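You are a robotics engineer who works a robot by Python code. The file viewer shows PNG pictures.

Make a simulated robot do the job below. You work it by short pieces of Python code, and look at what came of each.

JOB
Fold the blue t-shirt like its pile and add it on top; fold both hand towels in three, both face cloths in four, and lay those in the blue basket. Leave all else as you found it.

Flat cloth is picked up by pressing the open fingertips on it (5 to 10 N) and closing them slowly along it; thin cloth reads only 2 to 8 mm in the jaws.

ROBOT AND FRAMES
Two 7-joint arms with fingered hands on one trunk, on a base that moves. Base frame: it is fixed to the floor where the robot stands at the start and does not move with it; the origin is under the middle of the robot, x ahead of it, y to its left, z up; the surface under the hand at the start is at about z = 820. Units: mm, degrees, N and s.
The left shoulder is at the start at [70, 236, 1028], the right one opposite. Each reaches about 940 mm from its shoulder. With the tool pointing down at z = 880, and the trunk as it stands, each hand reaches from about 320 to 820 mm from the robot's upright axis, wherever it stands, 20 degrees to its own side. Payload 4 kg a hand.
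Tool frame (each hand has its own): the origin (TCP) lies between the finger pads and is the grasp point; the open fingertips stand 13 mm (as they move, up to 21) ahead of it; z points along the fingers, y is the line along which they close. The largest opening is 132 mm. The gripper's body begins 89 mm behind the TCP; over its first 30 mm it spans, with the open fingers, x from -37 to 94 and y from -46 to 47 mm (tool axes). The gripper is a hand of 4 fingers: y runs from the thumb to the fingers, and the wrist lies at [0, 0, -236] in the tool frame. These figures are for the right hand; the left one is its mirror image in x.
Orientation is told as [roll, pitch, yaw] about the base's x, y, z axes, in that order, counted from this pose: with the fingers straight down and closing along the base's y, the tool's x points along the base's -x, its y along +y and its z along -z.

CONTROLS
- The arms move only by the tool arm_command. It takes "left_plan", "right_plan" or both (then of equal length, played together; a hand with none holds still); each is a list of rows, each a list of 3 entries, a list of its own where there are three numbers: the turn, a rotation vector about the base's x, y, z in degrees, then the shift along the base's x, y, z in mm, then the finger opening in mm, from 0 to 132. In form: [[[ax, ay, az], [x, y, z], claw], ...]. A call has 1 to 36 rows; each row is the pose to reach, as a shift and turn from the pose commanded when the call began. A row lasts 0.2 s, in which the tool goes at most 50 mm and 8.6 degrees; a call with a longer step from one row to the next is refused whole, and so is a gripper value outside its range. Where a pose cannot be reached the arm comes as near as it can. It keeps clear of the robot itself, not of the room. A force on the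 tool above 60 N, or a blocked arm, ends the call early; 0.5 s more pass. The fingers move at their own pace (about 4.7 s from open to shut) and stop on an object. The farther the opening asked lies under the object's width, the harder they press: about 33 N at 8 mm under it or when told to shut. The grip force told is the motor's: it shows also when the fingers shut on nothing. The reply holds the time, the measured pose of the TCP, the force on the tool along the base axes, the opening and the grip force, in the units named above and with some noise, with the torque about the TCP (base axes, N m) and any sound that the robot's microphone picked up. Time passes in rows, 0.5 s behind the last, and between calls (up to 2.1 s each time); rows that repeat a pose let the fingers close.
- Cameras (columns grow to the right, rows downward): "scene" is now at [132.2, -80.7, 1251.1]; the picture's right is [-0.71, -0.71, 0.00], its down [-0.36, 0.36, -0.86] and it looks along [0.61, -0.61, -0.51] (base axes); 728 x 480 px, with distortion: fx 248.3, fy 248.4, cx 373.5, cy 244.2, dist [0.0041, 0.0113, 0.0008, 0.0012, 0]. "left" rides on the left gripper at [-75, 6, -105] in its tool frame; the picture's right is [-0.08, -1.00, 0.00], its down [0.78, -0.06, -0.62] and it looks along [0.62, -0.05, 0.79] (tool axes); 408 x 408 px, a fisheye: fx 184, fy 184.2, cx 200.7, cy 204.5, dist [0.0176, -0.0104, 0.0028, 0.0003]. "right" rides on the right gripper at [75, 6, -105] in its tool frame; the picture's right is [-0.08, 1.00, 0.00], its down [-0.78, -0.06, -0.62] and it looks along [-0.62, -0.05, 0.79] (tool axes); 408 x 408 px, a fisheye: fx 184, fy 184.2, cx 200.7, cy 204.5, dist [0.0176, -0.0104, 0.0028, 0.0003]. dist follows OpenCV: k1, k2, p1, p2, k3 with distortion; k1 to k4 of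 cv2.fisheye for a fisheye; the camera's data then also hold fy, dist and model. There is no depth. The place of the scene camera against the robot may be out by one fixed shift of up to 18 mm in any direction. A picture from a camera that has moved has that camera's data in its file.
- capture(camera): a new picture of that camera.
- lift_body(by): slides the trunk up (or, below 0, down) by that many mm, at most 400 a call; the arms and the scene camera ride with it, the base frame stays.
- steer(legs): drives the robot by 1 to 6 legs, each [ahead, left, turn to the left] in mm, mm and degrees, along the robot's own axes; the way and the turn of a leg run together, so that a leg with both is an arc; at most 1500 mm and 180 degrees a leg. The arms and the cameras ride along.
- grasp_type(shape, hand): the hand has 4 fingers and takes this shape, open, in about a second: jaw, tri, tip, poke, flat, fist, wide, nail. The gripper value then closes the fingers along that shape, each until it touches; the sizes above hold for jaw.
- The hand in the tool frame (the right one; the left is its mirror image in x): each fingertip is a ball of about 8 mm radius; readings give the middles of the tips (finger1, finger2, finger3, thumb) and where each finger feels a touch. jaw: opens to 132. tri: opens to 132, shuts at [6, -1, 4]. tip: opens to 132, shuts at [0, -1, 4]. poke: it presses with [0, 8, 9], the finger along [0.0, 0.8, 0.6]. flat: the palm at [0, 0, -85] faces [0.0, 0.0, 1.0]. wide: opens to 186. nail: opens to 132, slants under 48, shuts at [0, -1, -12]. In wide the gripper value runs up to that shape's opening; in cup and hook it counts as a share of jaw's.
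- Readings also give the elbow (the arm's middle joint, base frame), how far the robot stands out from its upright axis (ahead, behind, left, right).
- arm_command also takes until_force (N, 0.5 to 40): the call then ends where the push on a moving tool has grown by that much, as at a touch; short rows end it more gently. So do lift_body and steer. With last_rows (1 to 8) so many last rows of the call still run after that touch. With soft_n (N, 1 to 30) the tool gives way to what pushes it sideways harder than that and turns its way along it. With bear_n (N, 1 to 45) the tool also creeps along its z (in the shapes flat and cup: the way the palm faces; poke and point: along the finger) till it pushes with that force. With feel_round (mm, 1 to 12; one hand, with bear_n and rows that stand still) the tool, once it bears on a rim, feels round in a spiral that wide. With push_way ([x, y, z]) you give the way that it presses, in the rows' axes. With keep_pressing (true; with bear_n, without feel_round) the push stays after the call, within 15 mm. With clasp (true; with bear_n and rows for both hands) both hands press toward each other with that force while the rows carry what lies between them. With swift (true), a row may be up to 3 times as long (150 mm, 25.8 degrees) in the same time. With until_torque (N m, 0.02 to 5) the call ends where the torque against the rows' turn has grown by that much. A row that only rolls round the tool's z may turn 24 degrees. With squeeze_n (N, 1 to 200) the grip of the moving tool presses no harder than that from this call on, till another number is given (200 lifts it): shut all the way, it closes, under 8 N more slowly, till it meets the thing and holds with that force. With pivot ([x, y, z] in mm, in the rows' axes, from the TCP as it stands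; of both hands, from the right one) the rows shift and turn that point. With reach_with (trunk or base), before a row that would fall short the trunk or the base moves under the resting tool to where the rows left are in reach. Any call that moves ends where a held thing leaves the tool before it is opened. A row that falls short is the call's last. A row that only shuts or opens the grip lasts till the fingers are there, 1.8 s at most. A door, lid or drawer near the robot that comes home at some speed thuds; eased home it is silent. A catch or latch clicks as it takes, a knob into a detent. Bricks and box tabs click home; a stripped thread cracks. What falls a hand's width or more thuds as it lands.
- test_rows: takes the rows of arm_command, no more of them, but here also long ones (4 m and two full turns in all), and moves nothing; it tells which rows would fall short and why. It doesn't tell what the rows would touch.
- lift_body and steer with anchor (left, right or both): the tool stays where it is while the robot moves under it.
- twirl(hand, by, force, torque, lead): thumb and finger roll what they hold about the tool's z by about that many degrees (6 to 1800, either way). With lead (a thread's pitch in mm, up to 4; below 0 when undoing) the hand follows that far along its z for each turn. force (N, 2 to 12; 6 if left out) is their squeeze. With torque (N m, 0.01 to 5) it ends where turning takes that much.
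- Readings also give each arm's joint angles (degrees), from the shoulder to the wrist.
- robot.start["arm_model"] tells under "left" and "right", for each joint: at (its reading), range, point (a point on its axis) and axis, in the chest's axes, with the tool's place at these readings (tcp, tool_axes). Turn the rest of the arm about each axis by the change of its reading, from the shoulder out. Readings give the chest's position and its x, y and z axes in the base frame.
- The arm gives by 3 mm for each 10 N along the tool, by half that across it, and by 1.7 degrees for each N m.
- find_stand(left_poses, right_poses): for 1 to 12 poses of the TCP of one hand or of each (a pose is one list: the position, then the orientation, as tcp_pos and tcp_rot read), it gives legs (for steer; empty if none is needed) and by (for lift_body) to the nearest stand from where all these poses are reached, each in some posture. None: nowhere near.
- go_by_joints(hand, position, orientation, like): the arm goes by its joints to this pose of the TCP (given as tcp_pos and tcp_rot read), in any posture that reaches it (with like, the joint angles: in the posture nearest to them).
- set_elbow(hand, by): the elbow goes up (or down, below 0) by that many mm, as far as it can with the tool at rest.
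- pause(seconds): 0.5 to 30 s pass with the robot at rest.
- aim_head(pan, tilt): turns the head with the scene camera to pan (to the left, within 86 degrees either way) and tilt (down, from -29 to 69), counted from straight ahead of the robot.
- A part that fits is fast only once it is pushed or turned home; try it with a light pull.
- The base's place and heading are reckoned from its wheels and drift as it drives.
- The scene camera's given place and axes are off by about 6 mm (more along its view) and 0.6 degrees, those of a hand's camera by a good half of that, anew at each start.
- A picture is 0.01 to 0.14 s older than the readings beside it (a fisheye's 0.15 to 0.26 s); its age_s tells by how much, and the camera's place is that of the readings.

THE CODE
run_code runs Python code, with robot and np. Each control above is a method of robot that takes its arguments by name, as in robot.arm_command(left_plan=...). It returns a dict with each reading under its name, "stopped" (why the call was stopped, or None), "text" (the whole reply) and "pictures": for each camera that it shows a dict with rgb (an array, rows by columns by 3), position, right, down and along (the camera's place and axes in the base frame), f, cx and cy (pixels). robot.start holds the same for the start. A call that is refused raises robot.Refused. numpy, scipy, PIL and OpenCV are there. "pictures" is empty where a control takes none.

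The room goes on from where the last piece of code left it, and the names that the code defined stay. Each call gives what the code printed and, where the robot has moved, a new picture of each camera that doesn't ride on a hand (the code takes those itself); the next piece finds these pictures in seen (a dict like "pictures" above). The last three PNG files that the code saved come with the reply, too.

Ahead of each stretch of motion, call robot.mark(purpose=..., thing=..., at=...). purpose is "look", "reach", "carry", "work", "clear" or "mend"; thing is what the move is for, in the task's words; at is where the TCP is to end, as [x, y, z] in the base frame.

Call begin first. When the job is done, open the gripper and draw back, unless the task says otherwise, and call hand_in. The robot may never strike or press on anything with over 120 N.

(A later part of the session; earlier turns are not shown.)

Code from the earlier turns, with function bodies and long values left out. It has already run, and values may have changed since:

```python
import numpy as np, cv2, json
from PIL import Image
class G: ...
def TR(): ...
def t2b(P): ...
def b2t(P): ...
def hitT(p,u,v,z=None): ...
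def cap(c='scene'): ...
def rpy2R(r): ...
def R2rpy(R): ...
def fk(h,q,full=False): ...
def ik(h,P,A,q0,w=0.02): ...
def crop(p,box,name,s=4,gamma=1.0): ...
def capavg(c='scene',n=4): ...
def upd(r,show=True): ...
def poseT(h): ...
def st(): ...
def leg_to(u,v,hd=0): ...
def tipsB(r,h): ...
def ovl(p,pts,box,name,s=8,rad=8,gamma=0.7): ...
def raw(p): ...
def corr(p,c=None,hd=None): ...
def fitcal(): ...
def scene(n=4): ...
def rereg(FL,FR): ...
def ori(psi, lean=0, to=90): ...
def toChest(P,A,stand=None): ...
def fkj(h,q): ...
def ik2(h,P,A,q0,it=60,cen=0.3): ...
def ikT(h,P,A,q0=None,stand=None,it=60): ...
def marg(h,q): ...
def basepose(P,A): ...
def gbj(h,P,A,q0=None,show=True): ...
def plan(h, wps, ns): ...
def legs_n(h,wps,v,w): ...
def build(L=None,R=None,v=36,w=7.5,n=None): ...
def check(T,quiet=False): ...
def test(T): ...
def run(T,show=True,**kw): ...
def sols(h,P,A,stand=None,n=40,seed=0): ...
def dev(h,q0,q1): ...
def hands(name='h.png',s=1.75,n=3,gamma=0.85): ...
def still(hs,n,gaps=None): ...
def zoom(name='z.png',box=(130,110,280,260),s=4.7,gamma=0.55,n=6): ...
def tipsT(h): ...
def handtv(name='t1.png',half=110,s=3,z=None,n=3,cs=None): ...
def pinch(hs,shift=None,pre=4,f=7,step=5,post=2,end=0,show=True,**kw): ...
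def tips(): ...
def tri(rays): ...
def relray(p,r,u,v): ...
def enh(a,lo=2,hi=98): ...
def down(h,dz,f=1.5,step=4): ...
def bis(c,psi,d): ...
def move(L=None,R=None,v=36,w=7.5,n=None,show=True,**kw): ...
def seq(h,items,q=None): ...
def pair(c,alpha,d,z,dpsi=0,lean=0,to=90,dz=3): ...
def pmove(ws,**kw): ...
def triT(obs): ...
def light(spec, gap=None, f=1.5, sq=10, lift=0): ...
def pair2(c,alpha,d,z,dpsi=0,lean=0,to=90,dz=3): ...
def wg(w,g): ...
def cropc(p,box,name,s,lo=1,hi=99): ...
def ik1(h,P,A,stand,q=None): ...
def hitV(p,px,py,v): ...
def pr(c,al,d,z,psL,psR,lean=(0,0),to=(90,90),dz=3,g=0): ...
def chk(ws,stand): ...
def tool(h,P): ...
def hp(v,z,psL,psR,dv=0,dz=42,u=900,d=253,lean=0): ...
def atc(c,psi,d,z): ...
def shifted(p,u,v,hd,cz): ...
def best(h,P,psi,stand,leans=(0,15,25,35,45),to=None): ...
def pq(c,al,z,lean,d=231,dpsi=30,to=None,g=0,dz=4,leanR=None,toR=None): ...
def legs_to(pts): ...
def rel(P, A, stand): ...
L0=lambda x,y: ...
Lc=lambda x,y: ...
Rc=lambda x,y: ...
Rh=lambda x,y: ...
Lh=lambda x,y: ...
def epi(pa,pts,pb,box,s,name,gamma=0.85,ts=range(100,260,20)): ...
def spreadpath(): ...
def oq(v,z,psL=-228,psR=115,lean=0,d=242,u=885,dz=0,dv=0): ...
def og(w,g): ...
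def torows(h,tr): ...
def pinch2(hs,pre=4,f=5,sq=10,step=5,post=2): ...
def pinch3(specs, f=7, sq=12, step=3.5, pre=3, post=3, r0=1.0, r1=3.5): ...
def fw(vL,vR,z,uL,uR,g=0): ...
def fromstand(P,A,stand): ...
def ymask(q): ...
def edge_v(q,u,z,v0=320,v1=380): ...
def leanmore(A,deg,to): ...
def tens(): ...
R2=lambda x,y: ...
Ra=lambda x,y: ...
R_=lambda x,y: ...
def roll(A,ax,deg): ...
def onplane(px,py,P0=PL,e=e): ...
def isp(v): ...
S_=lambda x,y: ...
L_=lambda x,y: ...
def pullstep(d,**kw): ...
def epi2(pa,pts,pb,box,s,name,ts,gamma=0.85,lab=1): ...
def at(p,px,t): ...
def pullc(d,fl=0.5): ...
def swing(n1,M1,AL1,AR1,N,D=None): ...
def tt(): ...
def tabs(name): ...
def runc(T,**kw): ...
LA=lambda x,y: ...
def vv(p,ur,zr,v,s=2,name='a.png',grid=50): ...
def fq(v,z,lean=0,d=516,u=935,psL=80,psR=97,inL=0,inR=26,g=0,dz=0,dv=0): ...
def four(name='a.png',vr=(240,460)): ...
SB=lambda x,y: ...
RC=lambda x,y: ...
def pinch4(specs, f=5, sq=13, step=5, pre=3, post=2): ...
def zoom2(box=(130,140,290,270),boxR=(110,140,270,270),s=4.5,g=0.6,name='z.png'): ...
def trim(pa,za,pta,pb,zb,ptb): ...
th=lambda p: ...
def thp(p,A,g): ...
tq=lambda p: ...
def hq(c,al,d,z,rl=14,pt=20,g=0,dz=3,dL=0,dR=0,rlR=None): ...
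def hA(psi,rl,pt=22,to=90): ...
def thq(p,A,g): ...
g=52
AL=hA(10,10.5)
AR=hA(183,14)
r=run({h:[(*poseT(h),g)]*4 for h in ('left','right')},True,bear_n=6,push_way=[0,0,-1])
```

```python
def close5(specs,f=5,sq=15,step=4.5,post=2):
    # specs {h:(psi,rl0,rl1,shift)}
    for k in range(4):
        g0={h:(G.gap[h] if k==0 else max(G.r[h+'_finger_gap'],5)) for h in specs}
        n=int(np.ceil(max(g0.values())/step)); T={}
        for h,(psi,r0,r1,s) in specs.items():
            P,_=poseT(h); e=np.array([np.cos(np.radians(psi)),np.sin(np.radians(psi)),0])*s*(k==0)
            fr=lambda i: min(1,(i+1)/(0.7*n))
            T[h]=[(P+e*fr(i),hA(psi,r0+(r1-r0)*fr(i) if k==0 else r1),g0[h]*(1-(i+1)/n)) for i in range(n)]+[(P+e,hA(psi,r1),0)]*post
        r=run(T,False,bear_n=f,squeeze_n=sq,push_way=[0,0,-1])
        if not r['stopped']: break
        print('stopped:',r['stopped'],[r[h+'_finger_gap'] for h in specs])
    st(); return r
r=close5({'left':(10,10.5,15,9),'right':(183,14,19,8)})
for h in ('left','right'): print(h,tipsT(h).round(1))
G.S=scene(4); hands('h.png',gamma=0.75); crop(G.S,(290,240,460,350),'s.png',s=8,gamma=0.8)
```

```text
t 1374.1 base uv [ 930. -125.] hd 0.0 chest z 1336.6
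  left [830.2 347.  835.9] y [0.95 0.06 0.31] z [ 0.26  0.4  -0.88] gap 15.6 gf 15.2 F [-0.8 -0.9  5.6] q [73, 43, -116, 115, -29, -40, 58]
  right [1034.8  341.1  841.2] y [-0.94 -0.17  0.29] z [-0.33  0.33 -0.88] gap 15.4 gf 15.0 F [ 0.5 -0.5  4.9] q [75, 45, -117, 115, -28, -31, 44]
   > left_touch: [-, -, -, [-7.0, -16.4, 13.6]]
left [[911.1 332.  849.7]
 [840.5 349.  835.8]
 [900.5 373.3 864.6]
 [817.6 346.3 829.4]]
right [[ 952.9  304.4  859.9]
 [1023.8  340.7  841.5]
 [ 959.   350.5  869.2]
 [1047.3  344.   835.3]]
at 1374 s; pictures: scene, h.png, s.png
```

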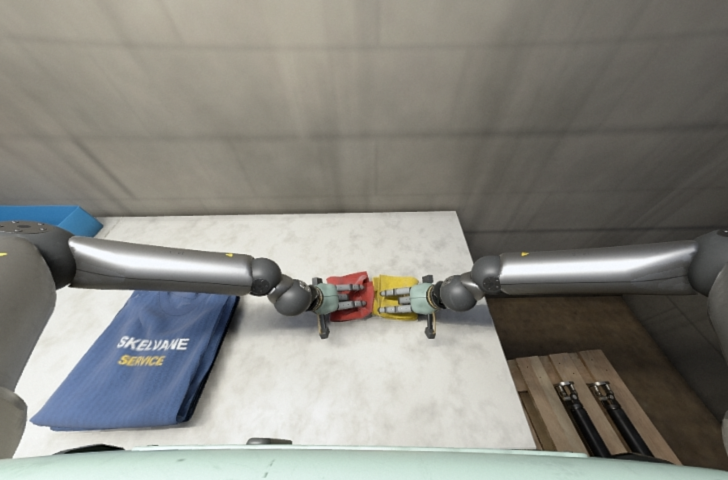

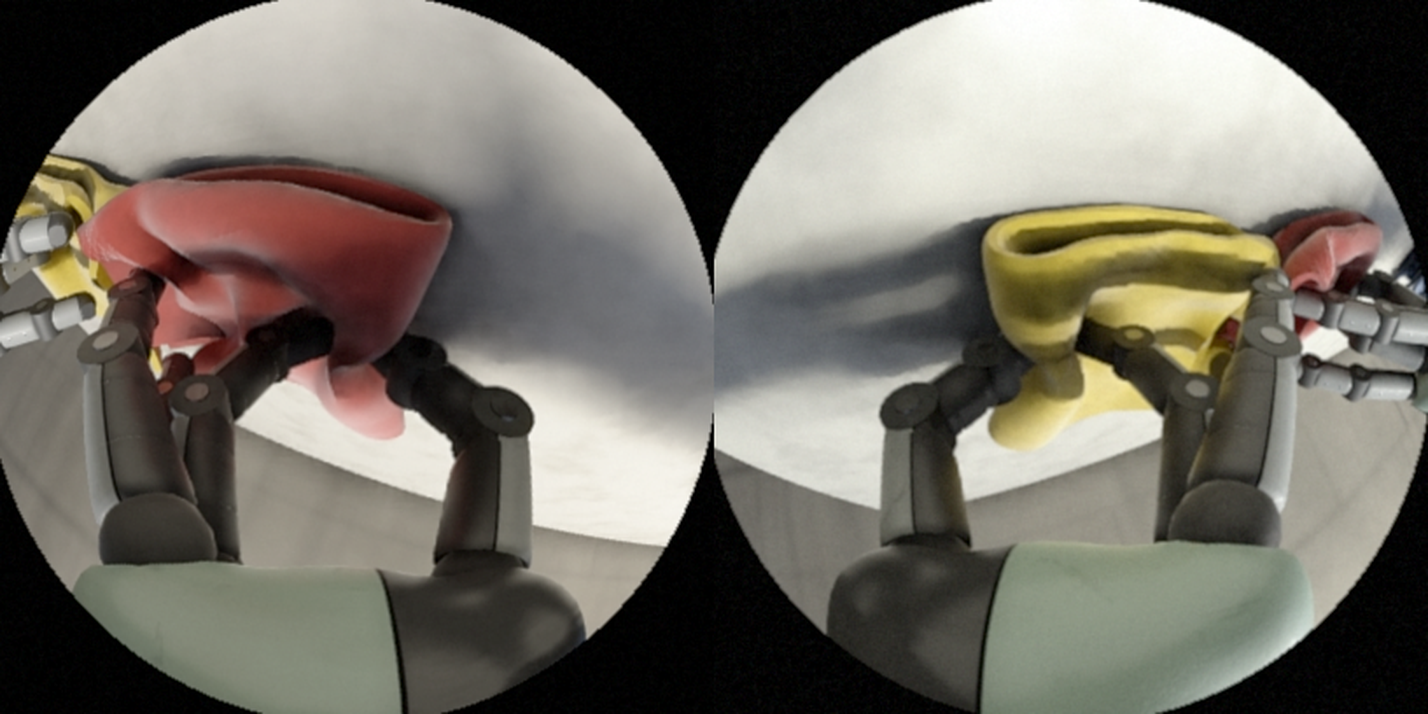

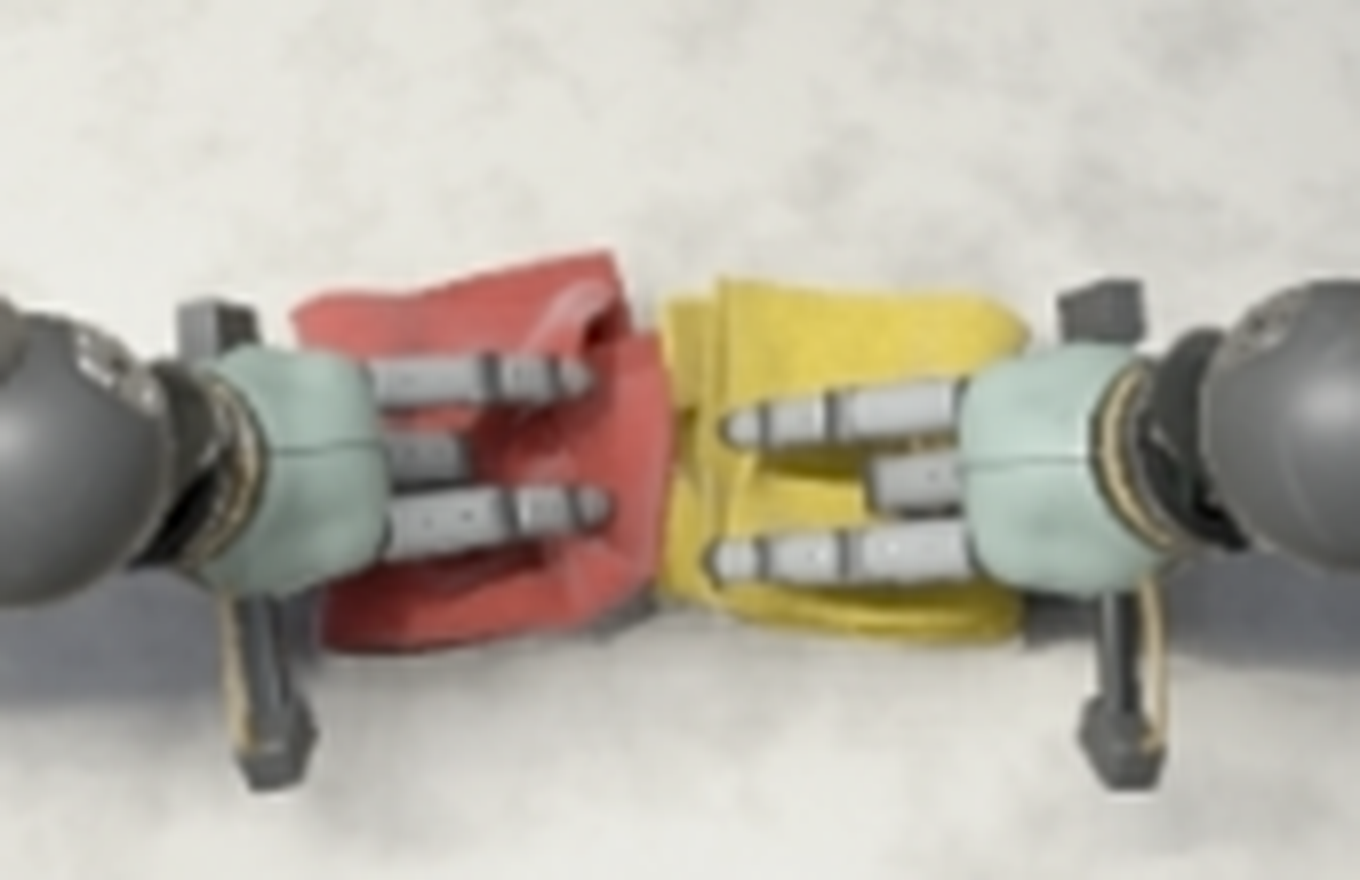

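```python
robot.mark(purpose="carry",thing="both folded face cloths",at=t2b((932,345,905)).tolist())
PL,AL=poseT('left'); PR,AR=poseT('right')
move(L=[(PL+[0,0,20],AL,0),((830,347,900),hA(8,17),0)],R=[(PR+[0,0,20],AR,0),((1035,343,904),hA(183,20),0)],v=12)
print(tens())
G.S=scene(4); hands('h.png',gamma=0.75); crop(G.S,(290,235,460,345),'s.png',s=8,gamma=0.8)
```

```text
t 1376.1 base uv [ 930. -125.] hd 0.0 chest z 1336.8
  left [830.3 346.9 898.3] y [0.95 0.02 0.32] z [ 0.29  0.39 -0.87] gap 12.5 gf 6.5 F [ 0.1 -0.1 -0.5] q [80, 46, -112, 123, -39, -37, 64]
  right [1035.7  342.8  902.3] y [-0.94 -0.17  0.3 ] z [-0.34  0.33 -0.88] gap 11.7 gf 7.2 F [ 0.1 -0.5 -0.5] q [82, 48, -114, 122, -37, -30, 52]
(205.5, 0.1, 12.5, 11.7)
at 1376 s; pictures: scene, h.png, s.png
```

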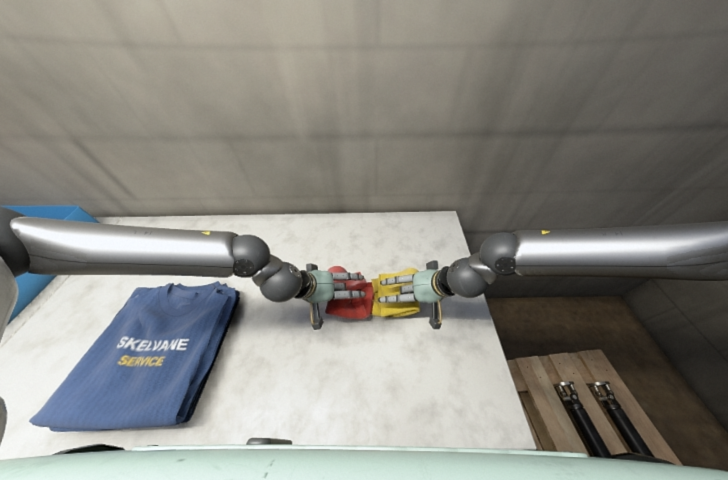

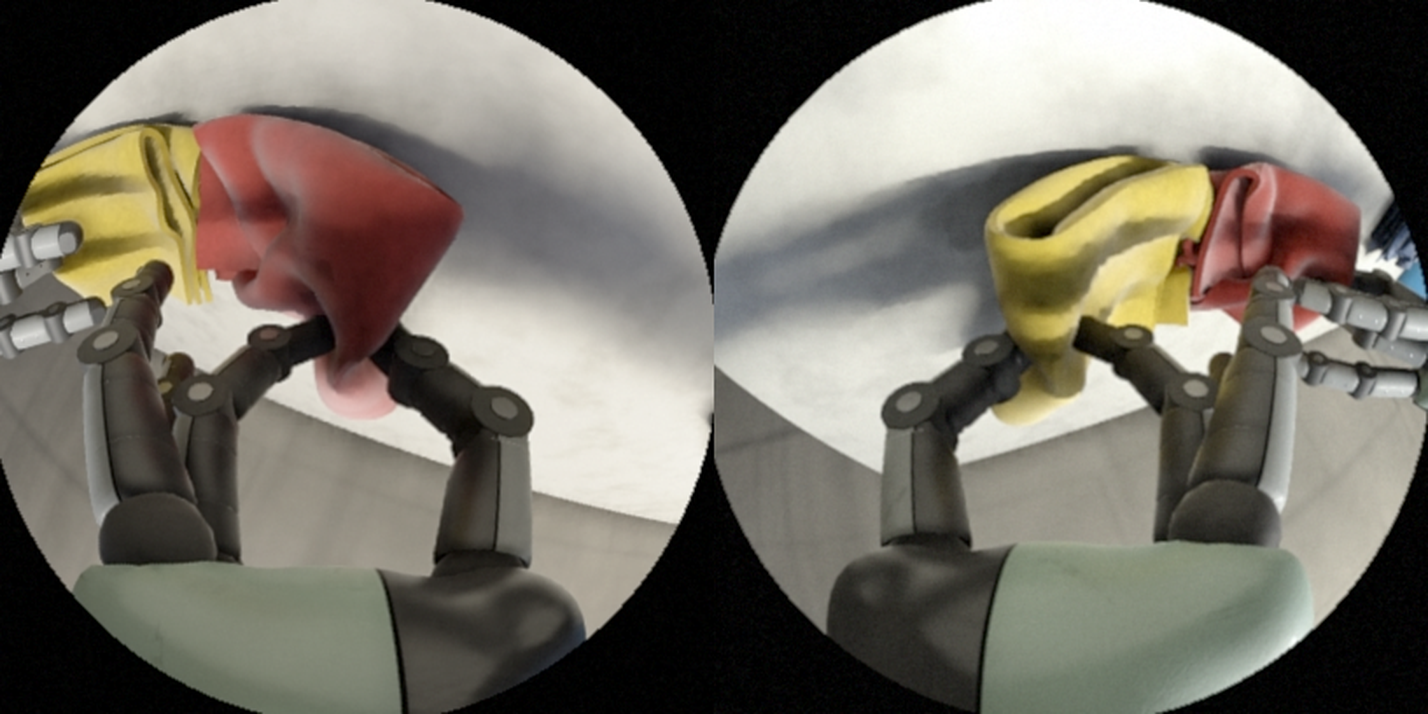

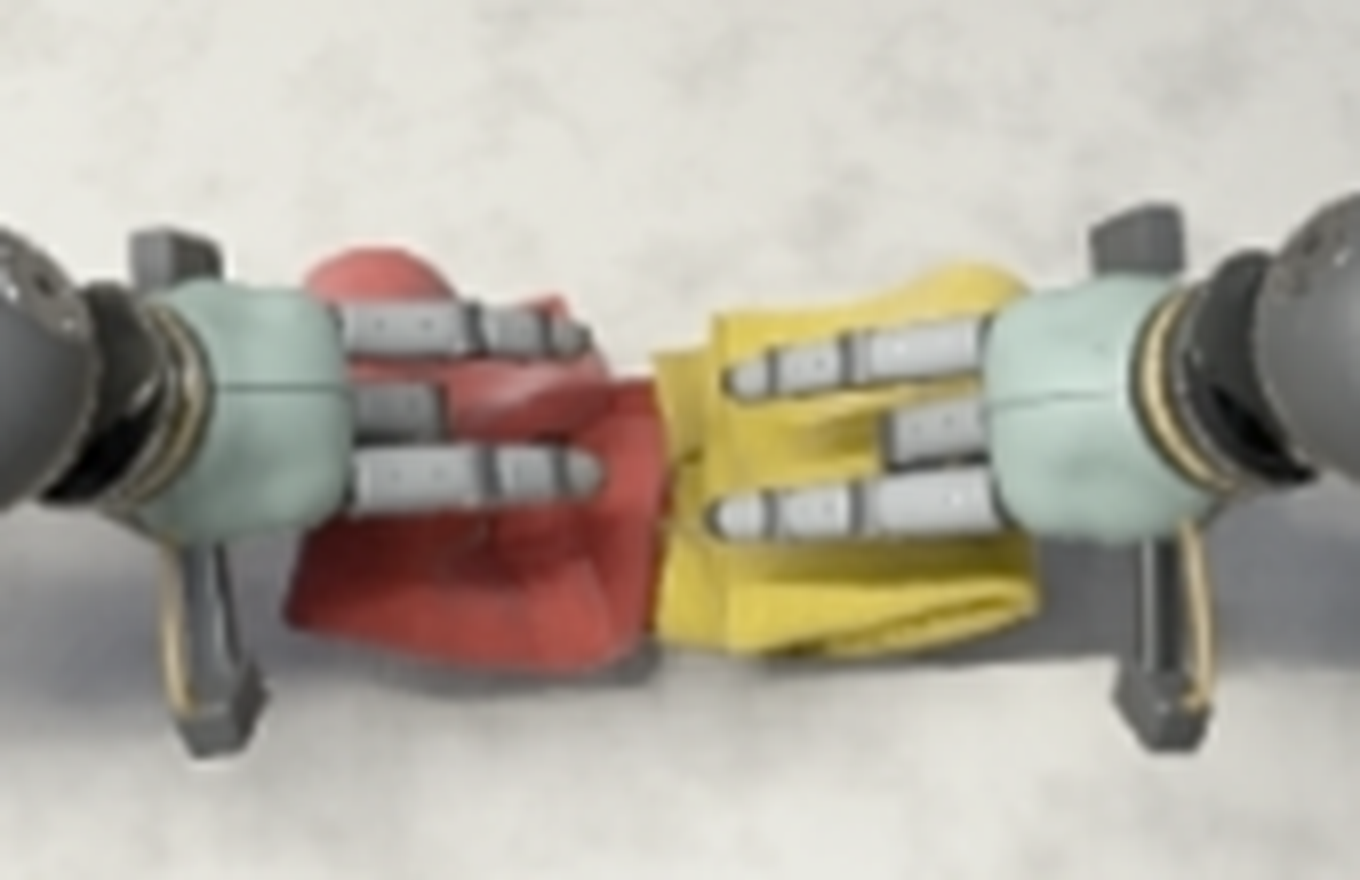

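```python
def hp(c,al,d,z,rl=(17,20),pt=22,g=0,dz=4,dL=8,dR=3):
    e=np.array([np.cos(np.radians(al)),np.sin(np.radians(al))])*d/2
    return (((*(np.array(c)-e),z),hA(al+dL,rl[0],pt,al+90),g),((*(np.array(c)+e),z+dz),hA(al+180+dR,rl[1],pt,al+90),g))
robot.mark(purpose="carry",thing="both folded face cloths",at=t2b((932,345,975)).tolist())
pmove([hp((932,345),0,204,940),hp((932,345),12,202,972)],v=14,w=4)
print(tens())
G.S=scene(4); hands('h.png',gamma=0.75); crop(G.S,(280,215,470,335),'s.png',s=7,gamma=0.8)
```

```text
t 1378.2 base uv [ 930. -125.] hd 0.0 chest z 1336.9
  left [833.1 324.8 972.2] y [0.93 0.2  0.31] z [ 0.2   0.45 -0.87] gap 11.2 gf 6.6 F [ 0.2  0.2 -0.4] q [90, 40, -109, 134, -63, -40, 103]
  right [1030.7  366.7  976.5] y [-0.88 -0.36  0.3 ] z [-0.4   0.26 -0.88] gap 11.2 gf 6.7 F [ 0.2 -0.5 -0.4] q [91, 50, -108, 122, -46, -14, 46]
(202.0, 0.2, 11.2, 11.2)
at 1378 s; pictures: scene, h.png, s.png
```

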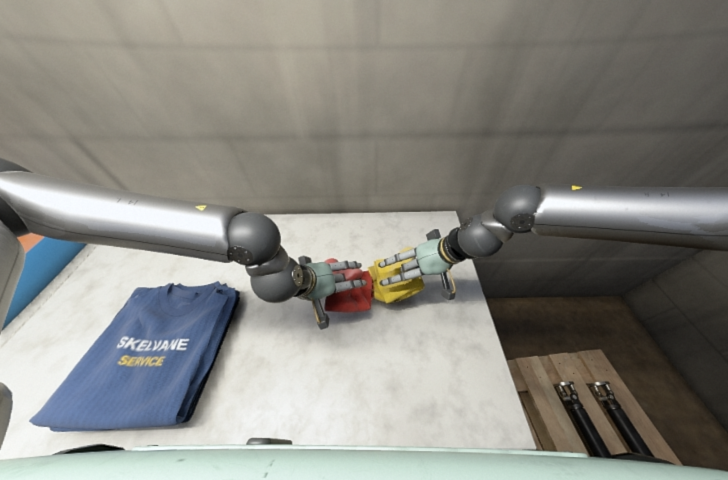

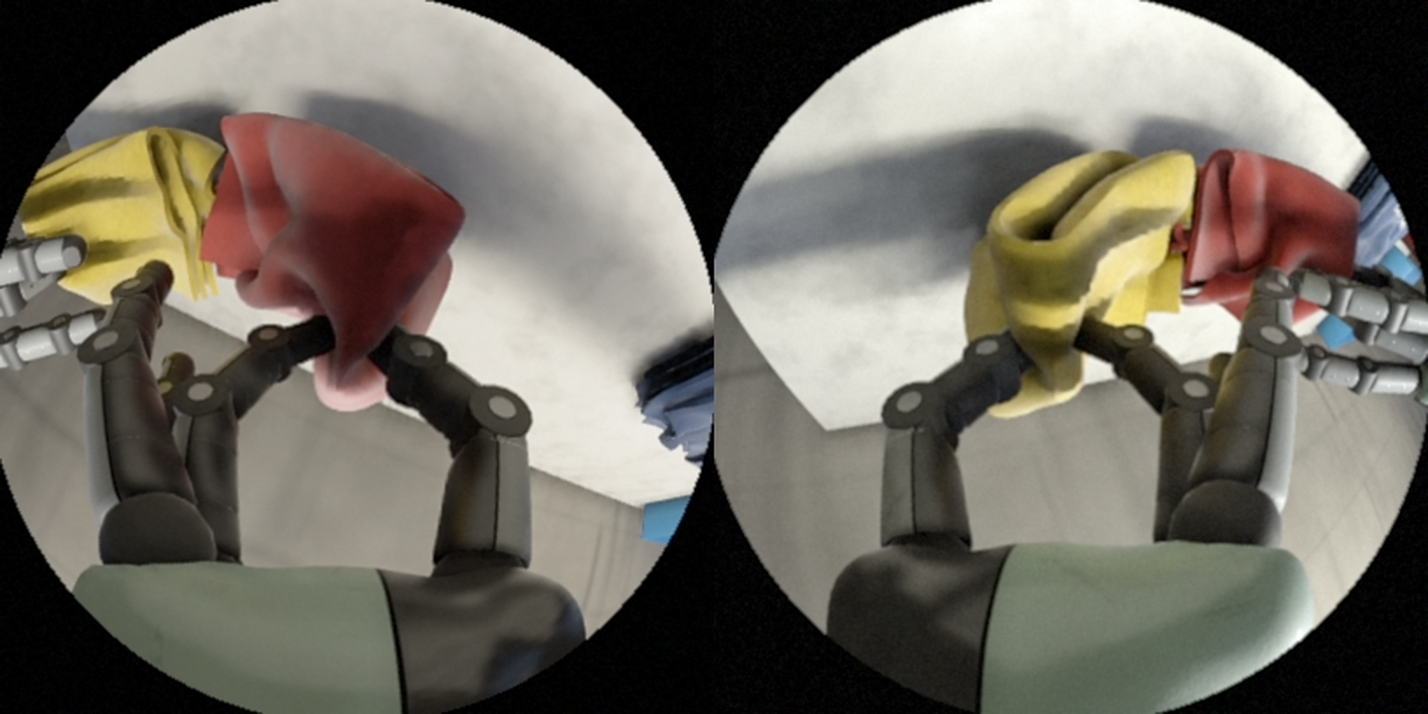

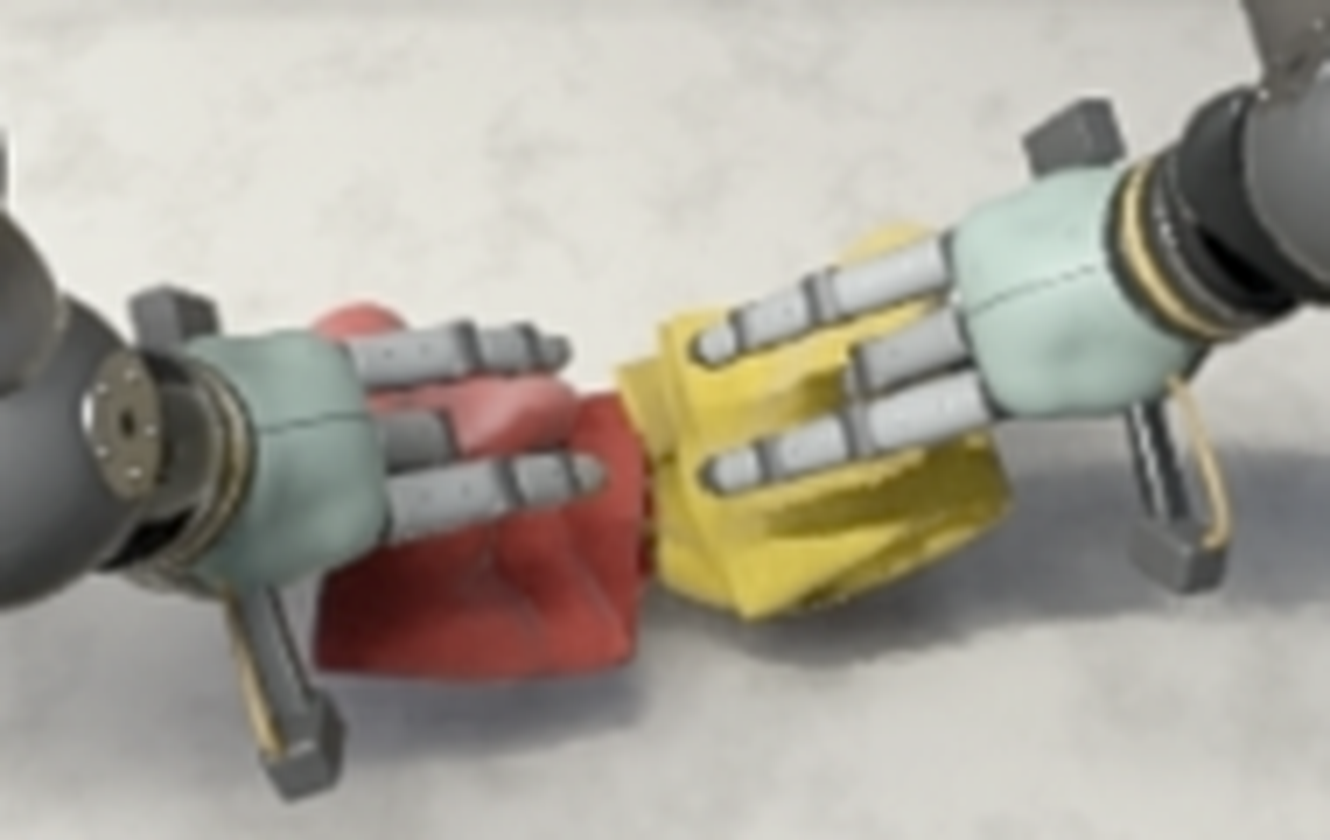

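```python
path=[hp((-130,400),85,198,1070),hp((-262,425),85,185,1000,pt=32),hp((-258,428),85,188,962,pt=32),hp((-215,432),85,198,922,pt=27),hp((-175,435),85,208,885,rl=(13,15),pt=22)]
for stand in [(290,-112,55,1337),(290,-112,55,1260),(275,-112,56,1280),(275,-112,56,1220)]:
    print(stand); chk(path,stand)
```

```text
(290, -112, 55, 1337)
   left (290, -112, 55, 1337) [-139.  301. 1070.] err 0 0 m 19 [111, -4, -114, 90, -64, -8, 130]
   left (290, -112, 55, 1337) [-270.  333. 1000.] err 0 0 m 21 [93, -2, -112, 67, -59, -25, 102]
   left (290, -112, 55, 1337) [-266.  334.  962.] err 0 0 m 22 [85, -1, -105, 64, -58, -33, 95]
   left (290, -112, 55, 1337) [-224.  333.  922.] err 0 0 m 21 [78, -2, -100, 64, -59, -35, 93]
   left (290, -112, 55, 1337) [-184.  331.  885.] err 0 0 m 16 [73, -7, -95, 56, -63, -35, 91]
   right (290, -112, 55, 1337) [-121.  499. 1074.] err 0 0 m 28 [104, 39, -117, 63, -56, 39, -3]
   right (290, -112, 55, 1337) [-254.  517. 1004.] err 0 0 m 15 [87, 15, -132, 22, -22, 58, 12]
   right (290, -112, 55, 1337) [-250.  522.  966.] err 0 0 m 8 [80, 12, -139, 11, -5, 63, 26]
   right (290, -112, 55, 1337) [-206.  531.  926.] err 0 0 m 9 [79, 15, -138, 16, -13, 62, 18]
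   right (290, -112, 55, 1337) [-166.  539.  889.] err 0 0 m 18 [80, 19, -129, 25, -33, 49, 0]
(290, -112, 55, 1260)
   left (290, -112, 55, 1260) [-139.  301. 1070.] err 0 0 m 19 [122, -4, -113, 91, -63, 2, 131]
   left (290, -112, 55, 1260) [-270.  333. 1000.] err 0 0 m 20 [105, -3, -115, 72, -62, -15, 109]
   left (290, -112, 55, 1260) [-266.  334.  962.] err 0 0 m 21 [98, -2, -111, 70, -62, -22, 105]
   left (290, -112, 55, 1260) [-224.  333.  922.] err 0 0 m 20 [93, -3, -109, 71, -63, -22, 107]
   left (290, -112, 55, 1260) [-184.  331.  885.] err 0 0 m 15 [90, -8, -109, 66, -65, -18, 110]
   right (290, -112, 55, 1260) [-121.  499. 1074.] err 0 0 m 24 [113, 37, -121, 63, -60, 45, -2]
   right (290, -112, 55, 1260) [-254.  517. 1004.] err 0 0 m 19 [96, 17, -128, 28, -34, 57, 6]
   right (290, -112, 55, 1260) [-250.  522.  966.] err 0 0 m 18 [92, 17, -129, 26, -29, 57, 8]
   right (290, -112, 55, 1260) [-206.  531.  926.] err 0 0 m 18 [90, 19, -129, 28, -36, 56, 2]
   right (290, -112, 55, 1260) [-166.  539.  889.] err 0 0 m 25 [90, 24, -122, 36, -47, 43, -7]
(275, -112, 56, 1280)
   left (275, -112, 56, 1280) [-139.  301. 1070.] err 0 0 m 16 [120, -7, -113, 91, -64, 0, 132]
   left (275, -112, 56, 1280) [-270.  333. 1000.] err 0 0 m 18 [102, -5, -114, 71, -62, -18, 109]
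   left (275, -112, 56, 1280) [-266.  334.  962.] err 0 0 m 19 [95, -4, -110, 69, -63, -25, 105]
   left (275, -112, 56, 1280) [-224.  333.  922.] err 0 0 m 18 [90, -5, -107, 69, -63, -26, 106]
   left (275, -112, 56, 1280) [-184.  331.  885.] err 0 0 m 13 [86, -10, -106, 63, -66, -22, 107]
   right (275, -112, 56, 1280) [-121.  499. 1074.] err 0 0 m 24 [112, 43, -120, 68, -60, 41, -2]
   right (275, -112, 56, 1280) [-254.  517. 1004.] err 0 0 m 27 [95, 23, -120, 35, -42, 50, -2]
   right (275, -112, 56, 1280) [-250.  522.  966.] err 0 0 m 26 [91, 22, -121, 32, -38, 51, -1]
   right (275, -112, 56, 1280) [-206.  531.  926.] err 0 0 m 25 [89, 25, -122, 33, -41, 50, -5]
   right (275, -112, 56, 1280) [-166.  539.  889.] err 0 0 m 30 [88, 30, -117, 41, -48, 38, -9]
(275, -112, 56, 1220)
   left (275, -112, 56, 1220) [-139.  301. 1070.] err 0 0 m 17 [128, -6, -112, 91, -63, 8, 132]
   left (275, -112, 56, 1220) [-270.  333. 1000.] err 0 0 m 18 [111, -5, -116, 73, -63, -10, 112]
   left (275, -112, 56, 1220) [-266.  334.  962.] err 0 0 m 18 [104, -5, -113, 72, -64, -16, 110]
   left (275, -112, 56, 1220) [-224.  333.  922.] err 0 0 m 17 [100, -6, -112, 74, -64, -16, 113]
   left (275, -112, 56, 1220) [-184.  331.  885.] err 0 0 m 13 [97, -10, -112, 69, -66, -11, 116]
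   right (275, -112, 56, 1220) [-121.  499. 1074.] err 0 0 m 21 [119, 40, -124, 66, -63, 47, -1]
   right (275, -112, 56, 1220) [-254.  517. 1004.] err 0 0 m 25 [101, 23, -122, 36, -45, 53, 0]
   right (275, -112, 56, 1220) [-250.  522.  966.] err 0 0 m 26 [97, 23, -121, 35, -43, 51, -2]
   right (275, -112, 56, 1220) [-206.  531.  926.] err 0 0 m 25 [96, 27, -122, 38, -47, 50, -6]
   right (275, -112, 56, 1220) [-166.  539.  889.] err 0 0 m 29 [95, 32, -118, 47, -53, 38, -8]
at 1378 s; pictures: none, as the robot has not moved
```

```python
STAND=(285,-112,56)
w=hp((-105,375),85,198,1070)
wl=rel(w[0][0],w[0][1],STAND); wr=rel(w[1][0],w[1][1],STAND); print(wl[0].round(),wr[0].round())
c=(wl[0]+wr[0])[:2]/2
robot.mark(purpose="carry",thing="both folded face cloths to the blue basket",at=t2b((-180,435,885)).tolist())
pmove([hp(((c[0]+932)/2,(c[1]+345)/2),21,200,1030),((wl[0],wl[1],0),(wr[0],wr[1],0))],v=24,w=4)
print(tens())
G.S=scene(4); hands('h.png',gamma=0.75)
```

```text
[1029.  422. 1070.] [1202.  518. 1074.]
t 1381.4 base uv [ 930. -125.] hd 0.0 chest z 1337.6
  left [1029.6  422.  1069.6] y [0.82 0.47 0.32] z [ 0.06  0.49 -0.87] gap 11.2 gf 6.4 F [ 0.1  0.  -0.4] q [110, -3, -109, 99, -70, -13, 136]
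  right [1202.8  518.8 1073.2] y [-0.73 -0.61  0.3 ] z [-0.46  0.13 -0.88] gap 11.2 gf 6.0 F [ 0.1 -0.6 -0.5] q [105, 49, -113, 79, -58, 31, 2]
(198.5, 0.1, 11.2, 11.2)
at 1382 s; pictures: scene, h.png
```

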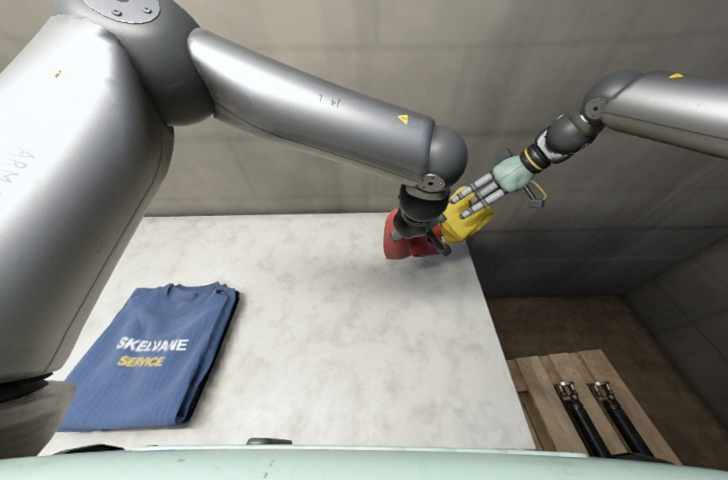

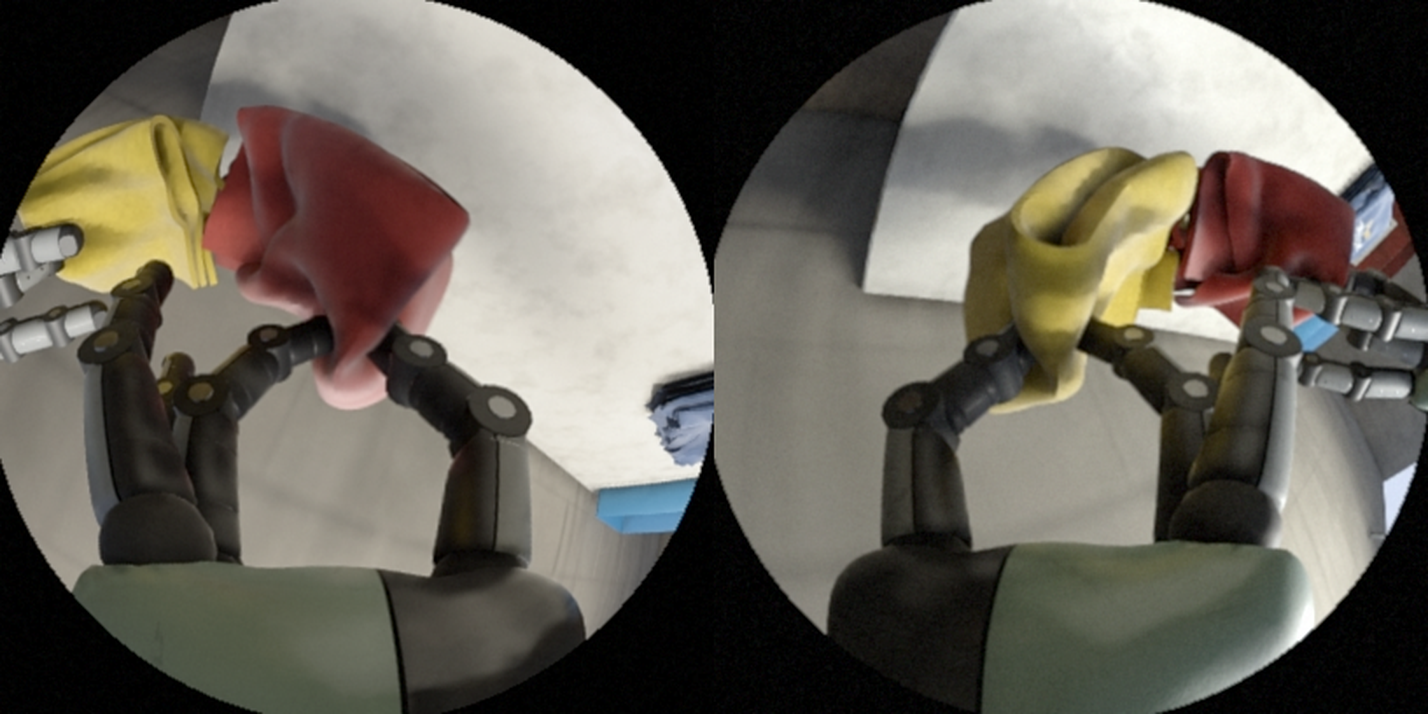

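```python
legs=legs_to([(805,-132,0),(530,-160,18),(330,-112,56)]); print(legs)
r=robot.steer(legs=legs); upd(r)
print(tens()); print([l for l in r['text'].split('\n') if 'stands out' in l or 'head' in l])
G.S=scene(4); hands('h.png',gamma=0.75)
Image.fromarray(G.S['rgb']).resize((1456,960),Image.LANCZOS).save('s.png')
```

```text
[[-6.8, 125.3, -0.01], [15.4, 277.1, 18.0], [161.6, 133.3, 38.0]]
t 1387.8 base uv [ 339. -111.] hd 56.6 chest z 1337.6
  left [ -64.4  271.4 1069.3] y [0.06 0.94 0.32] z [-0.38  0.32 -0.87] gap 11.0 gf 6.4 F [-0.  -0.2 -0.5] q [110, -3, -109, 99, -70, -13, 136]
  right [ -50.   469.1 1073.3] y [ 0.11 -0.95  0.3 ] z [-0.37 -0.32 -0.87] gap 11.0 gf 6.5 F [ 0.5 -0.4  0. ] q [105, 50, -113, 80, -57, 31, 2]
(198.3, -0.2, 11.0, 11.0)
['robot x, y, heading: [327.9, -384.5, 35.4]', 'stands out: [690.0, 290.0, 300.0, 560.0]', 'head pan, tilt: [0.0, 51.0]']
at 1388 s; pictures: scene, h.png, s.png
```

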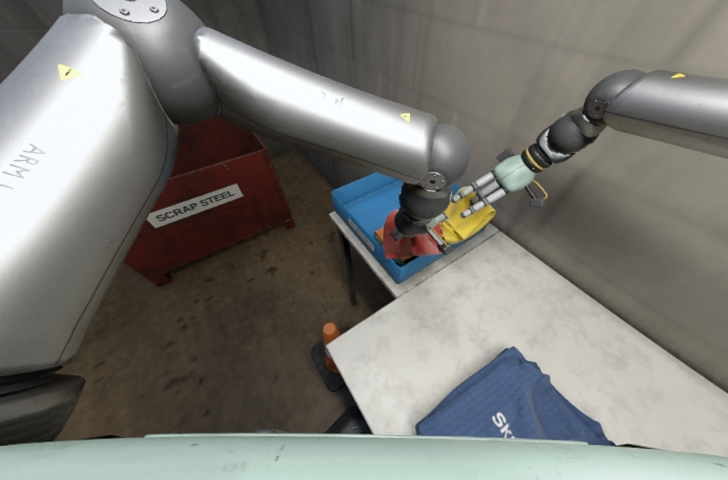

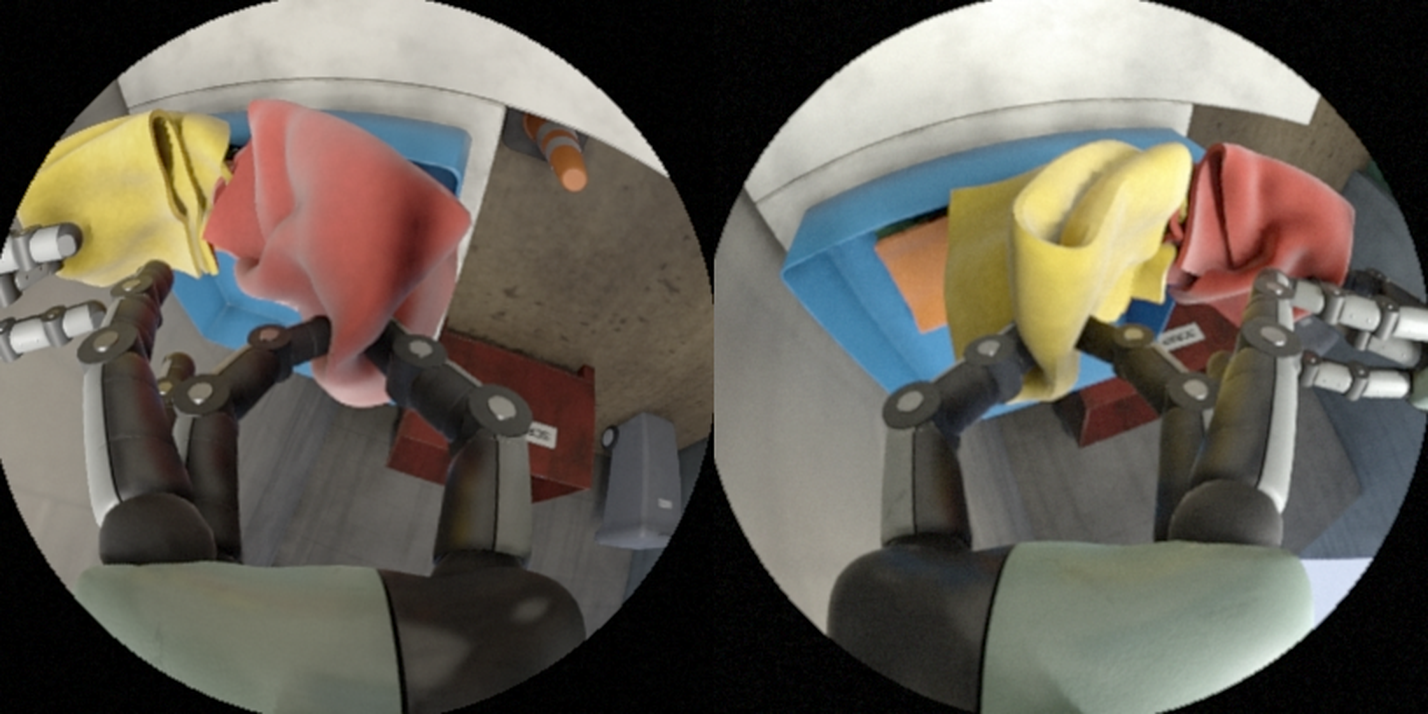

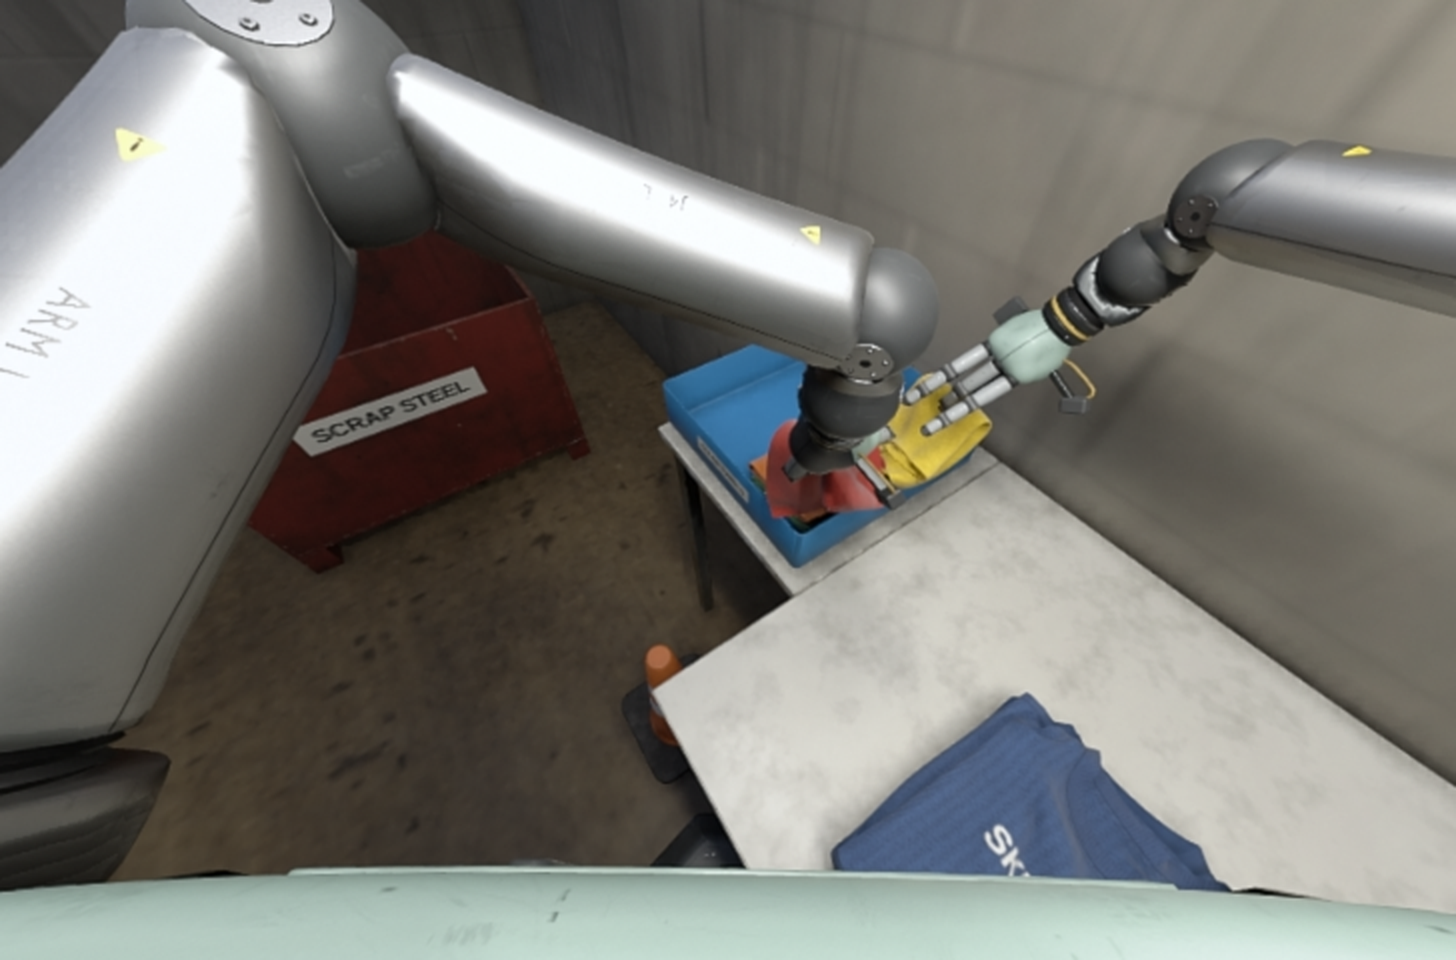

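```python
p=robot.start['pictures']['scene']; print(b2t(p['position']), b2t([0,0,0]))
Image.fromarray((255*(p['rgb']/255.)**0.6).astype(np.uint8)).resize((1456,960),Image.LANCZOS).save('s.png')
S=G.S
for nm,px,z in [('table corner',(326,346),822),('front edge',(373,434),822),('junction',(396,298),822),('rear left',(500,232),822),('basket near corner rim',(399,266),917),('basket left corner rim',(332,191),917),('cone base',(333,391),20),('cone base2',(311,352),20),('base part',(349,407),200),('base part2',(327,433),200)]:
    print(nm,hitT(S,*px,z).round())
print(b2t(S['position']), type(G.keep), (list(G.keep.keys()) if isinstance(G.keep,dict) else None))
crop(S,(290,300,420,440),'z.png',s=7,gamma=0.5)
```

```text
[ 126.4569985  -403.78433946 1251.1       ] [  99.04798549 -556.22474095    0.        ]
table corner [-13. -19. 822.]
front edge [213. -17. 822.]
junction [-22. 223. 822.]
rear left [-25. 708. 822.]
basket near corner rim [-65. 257. 917.]
basket left corner rim [-469.  250.  917.]
cone base [-62. -84.  20.]
cone base2 [-303.  -99.   20.]
base part [ 66. -46. 200.]
base part2 [  93. -169.  200.]
[ 223.44054161  -25.77002083 1521.03263477] <class 'dict'> ['p', 'L', 'R']
at 1388 s; pictures: s.png, z.png
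```

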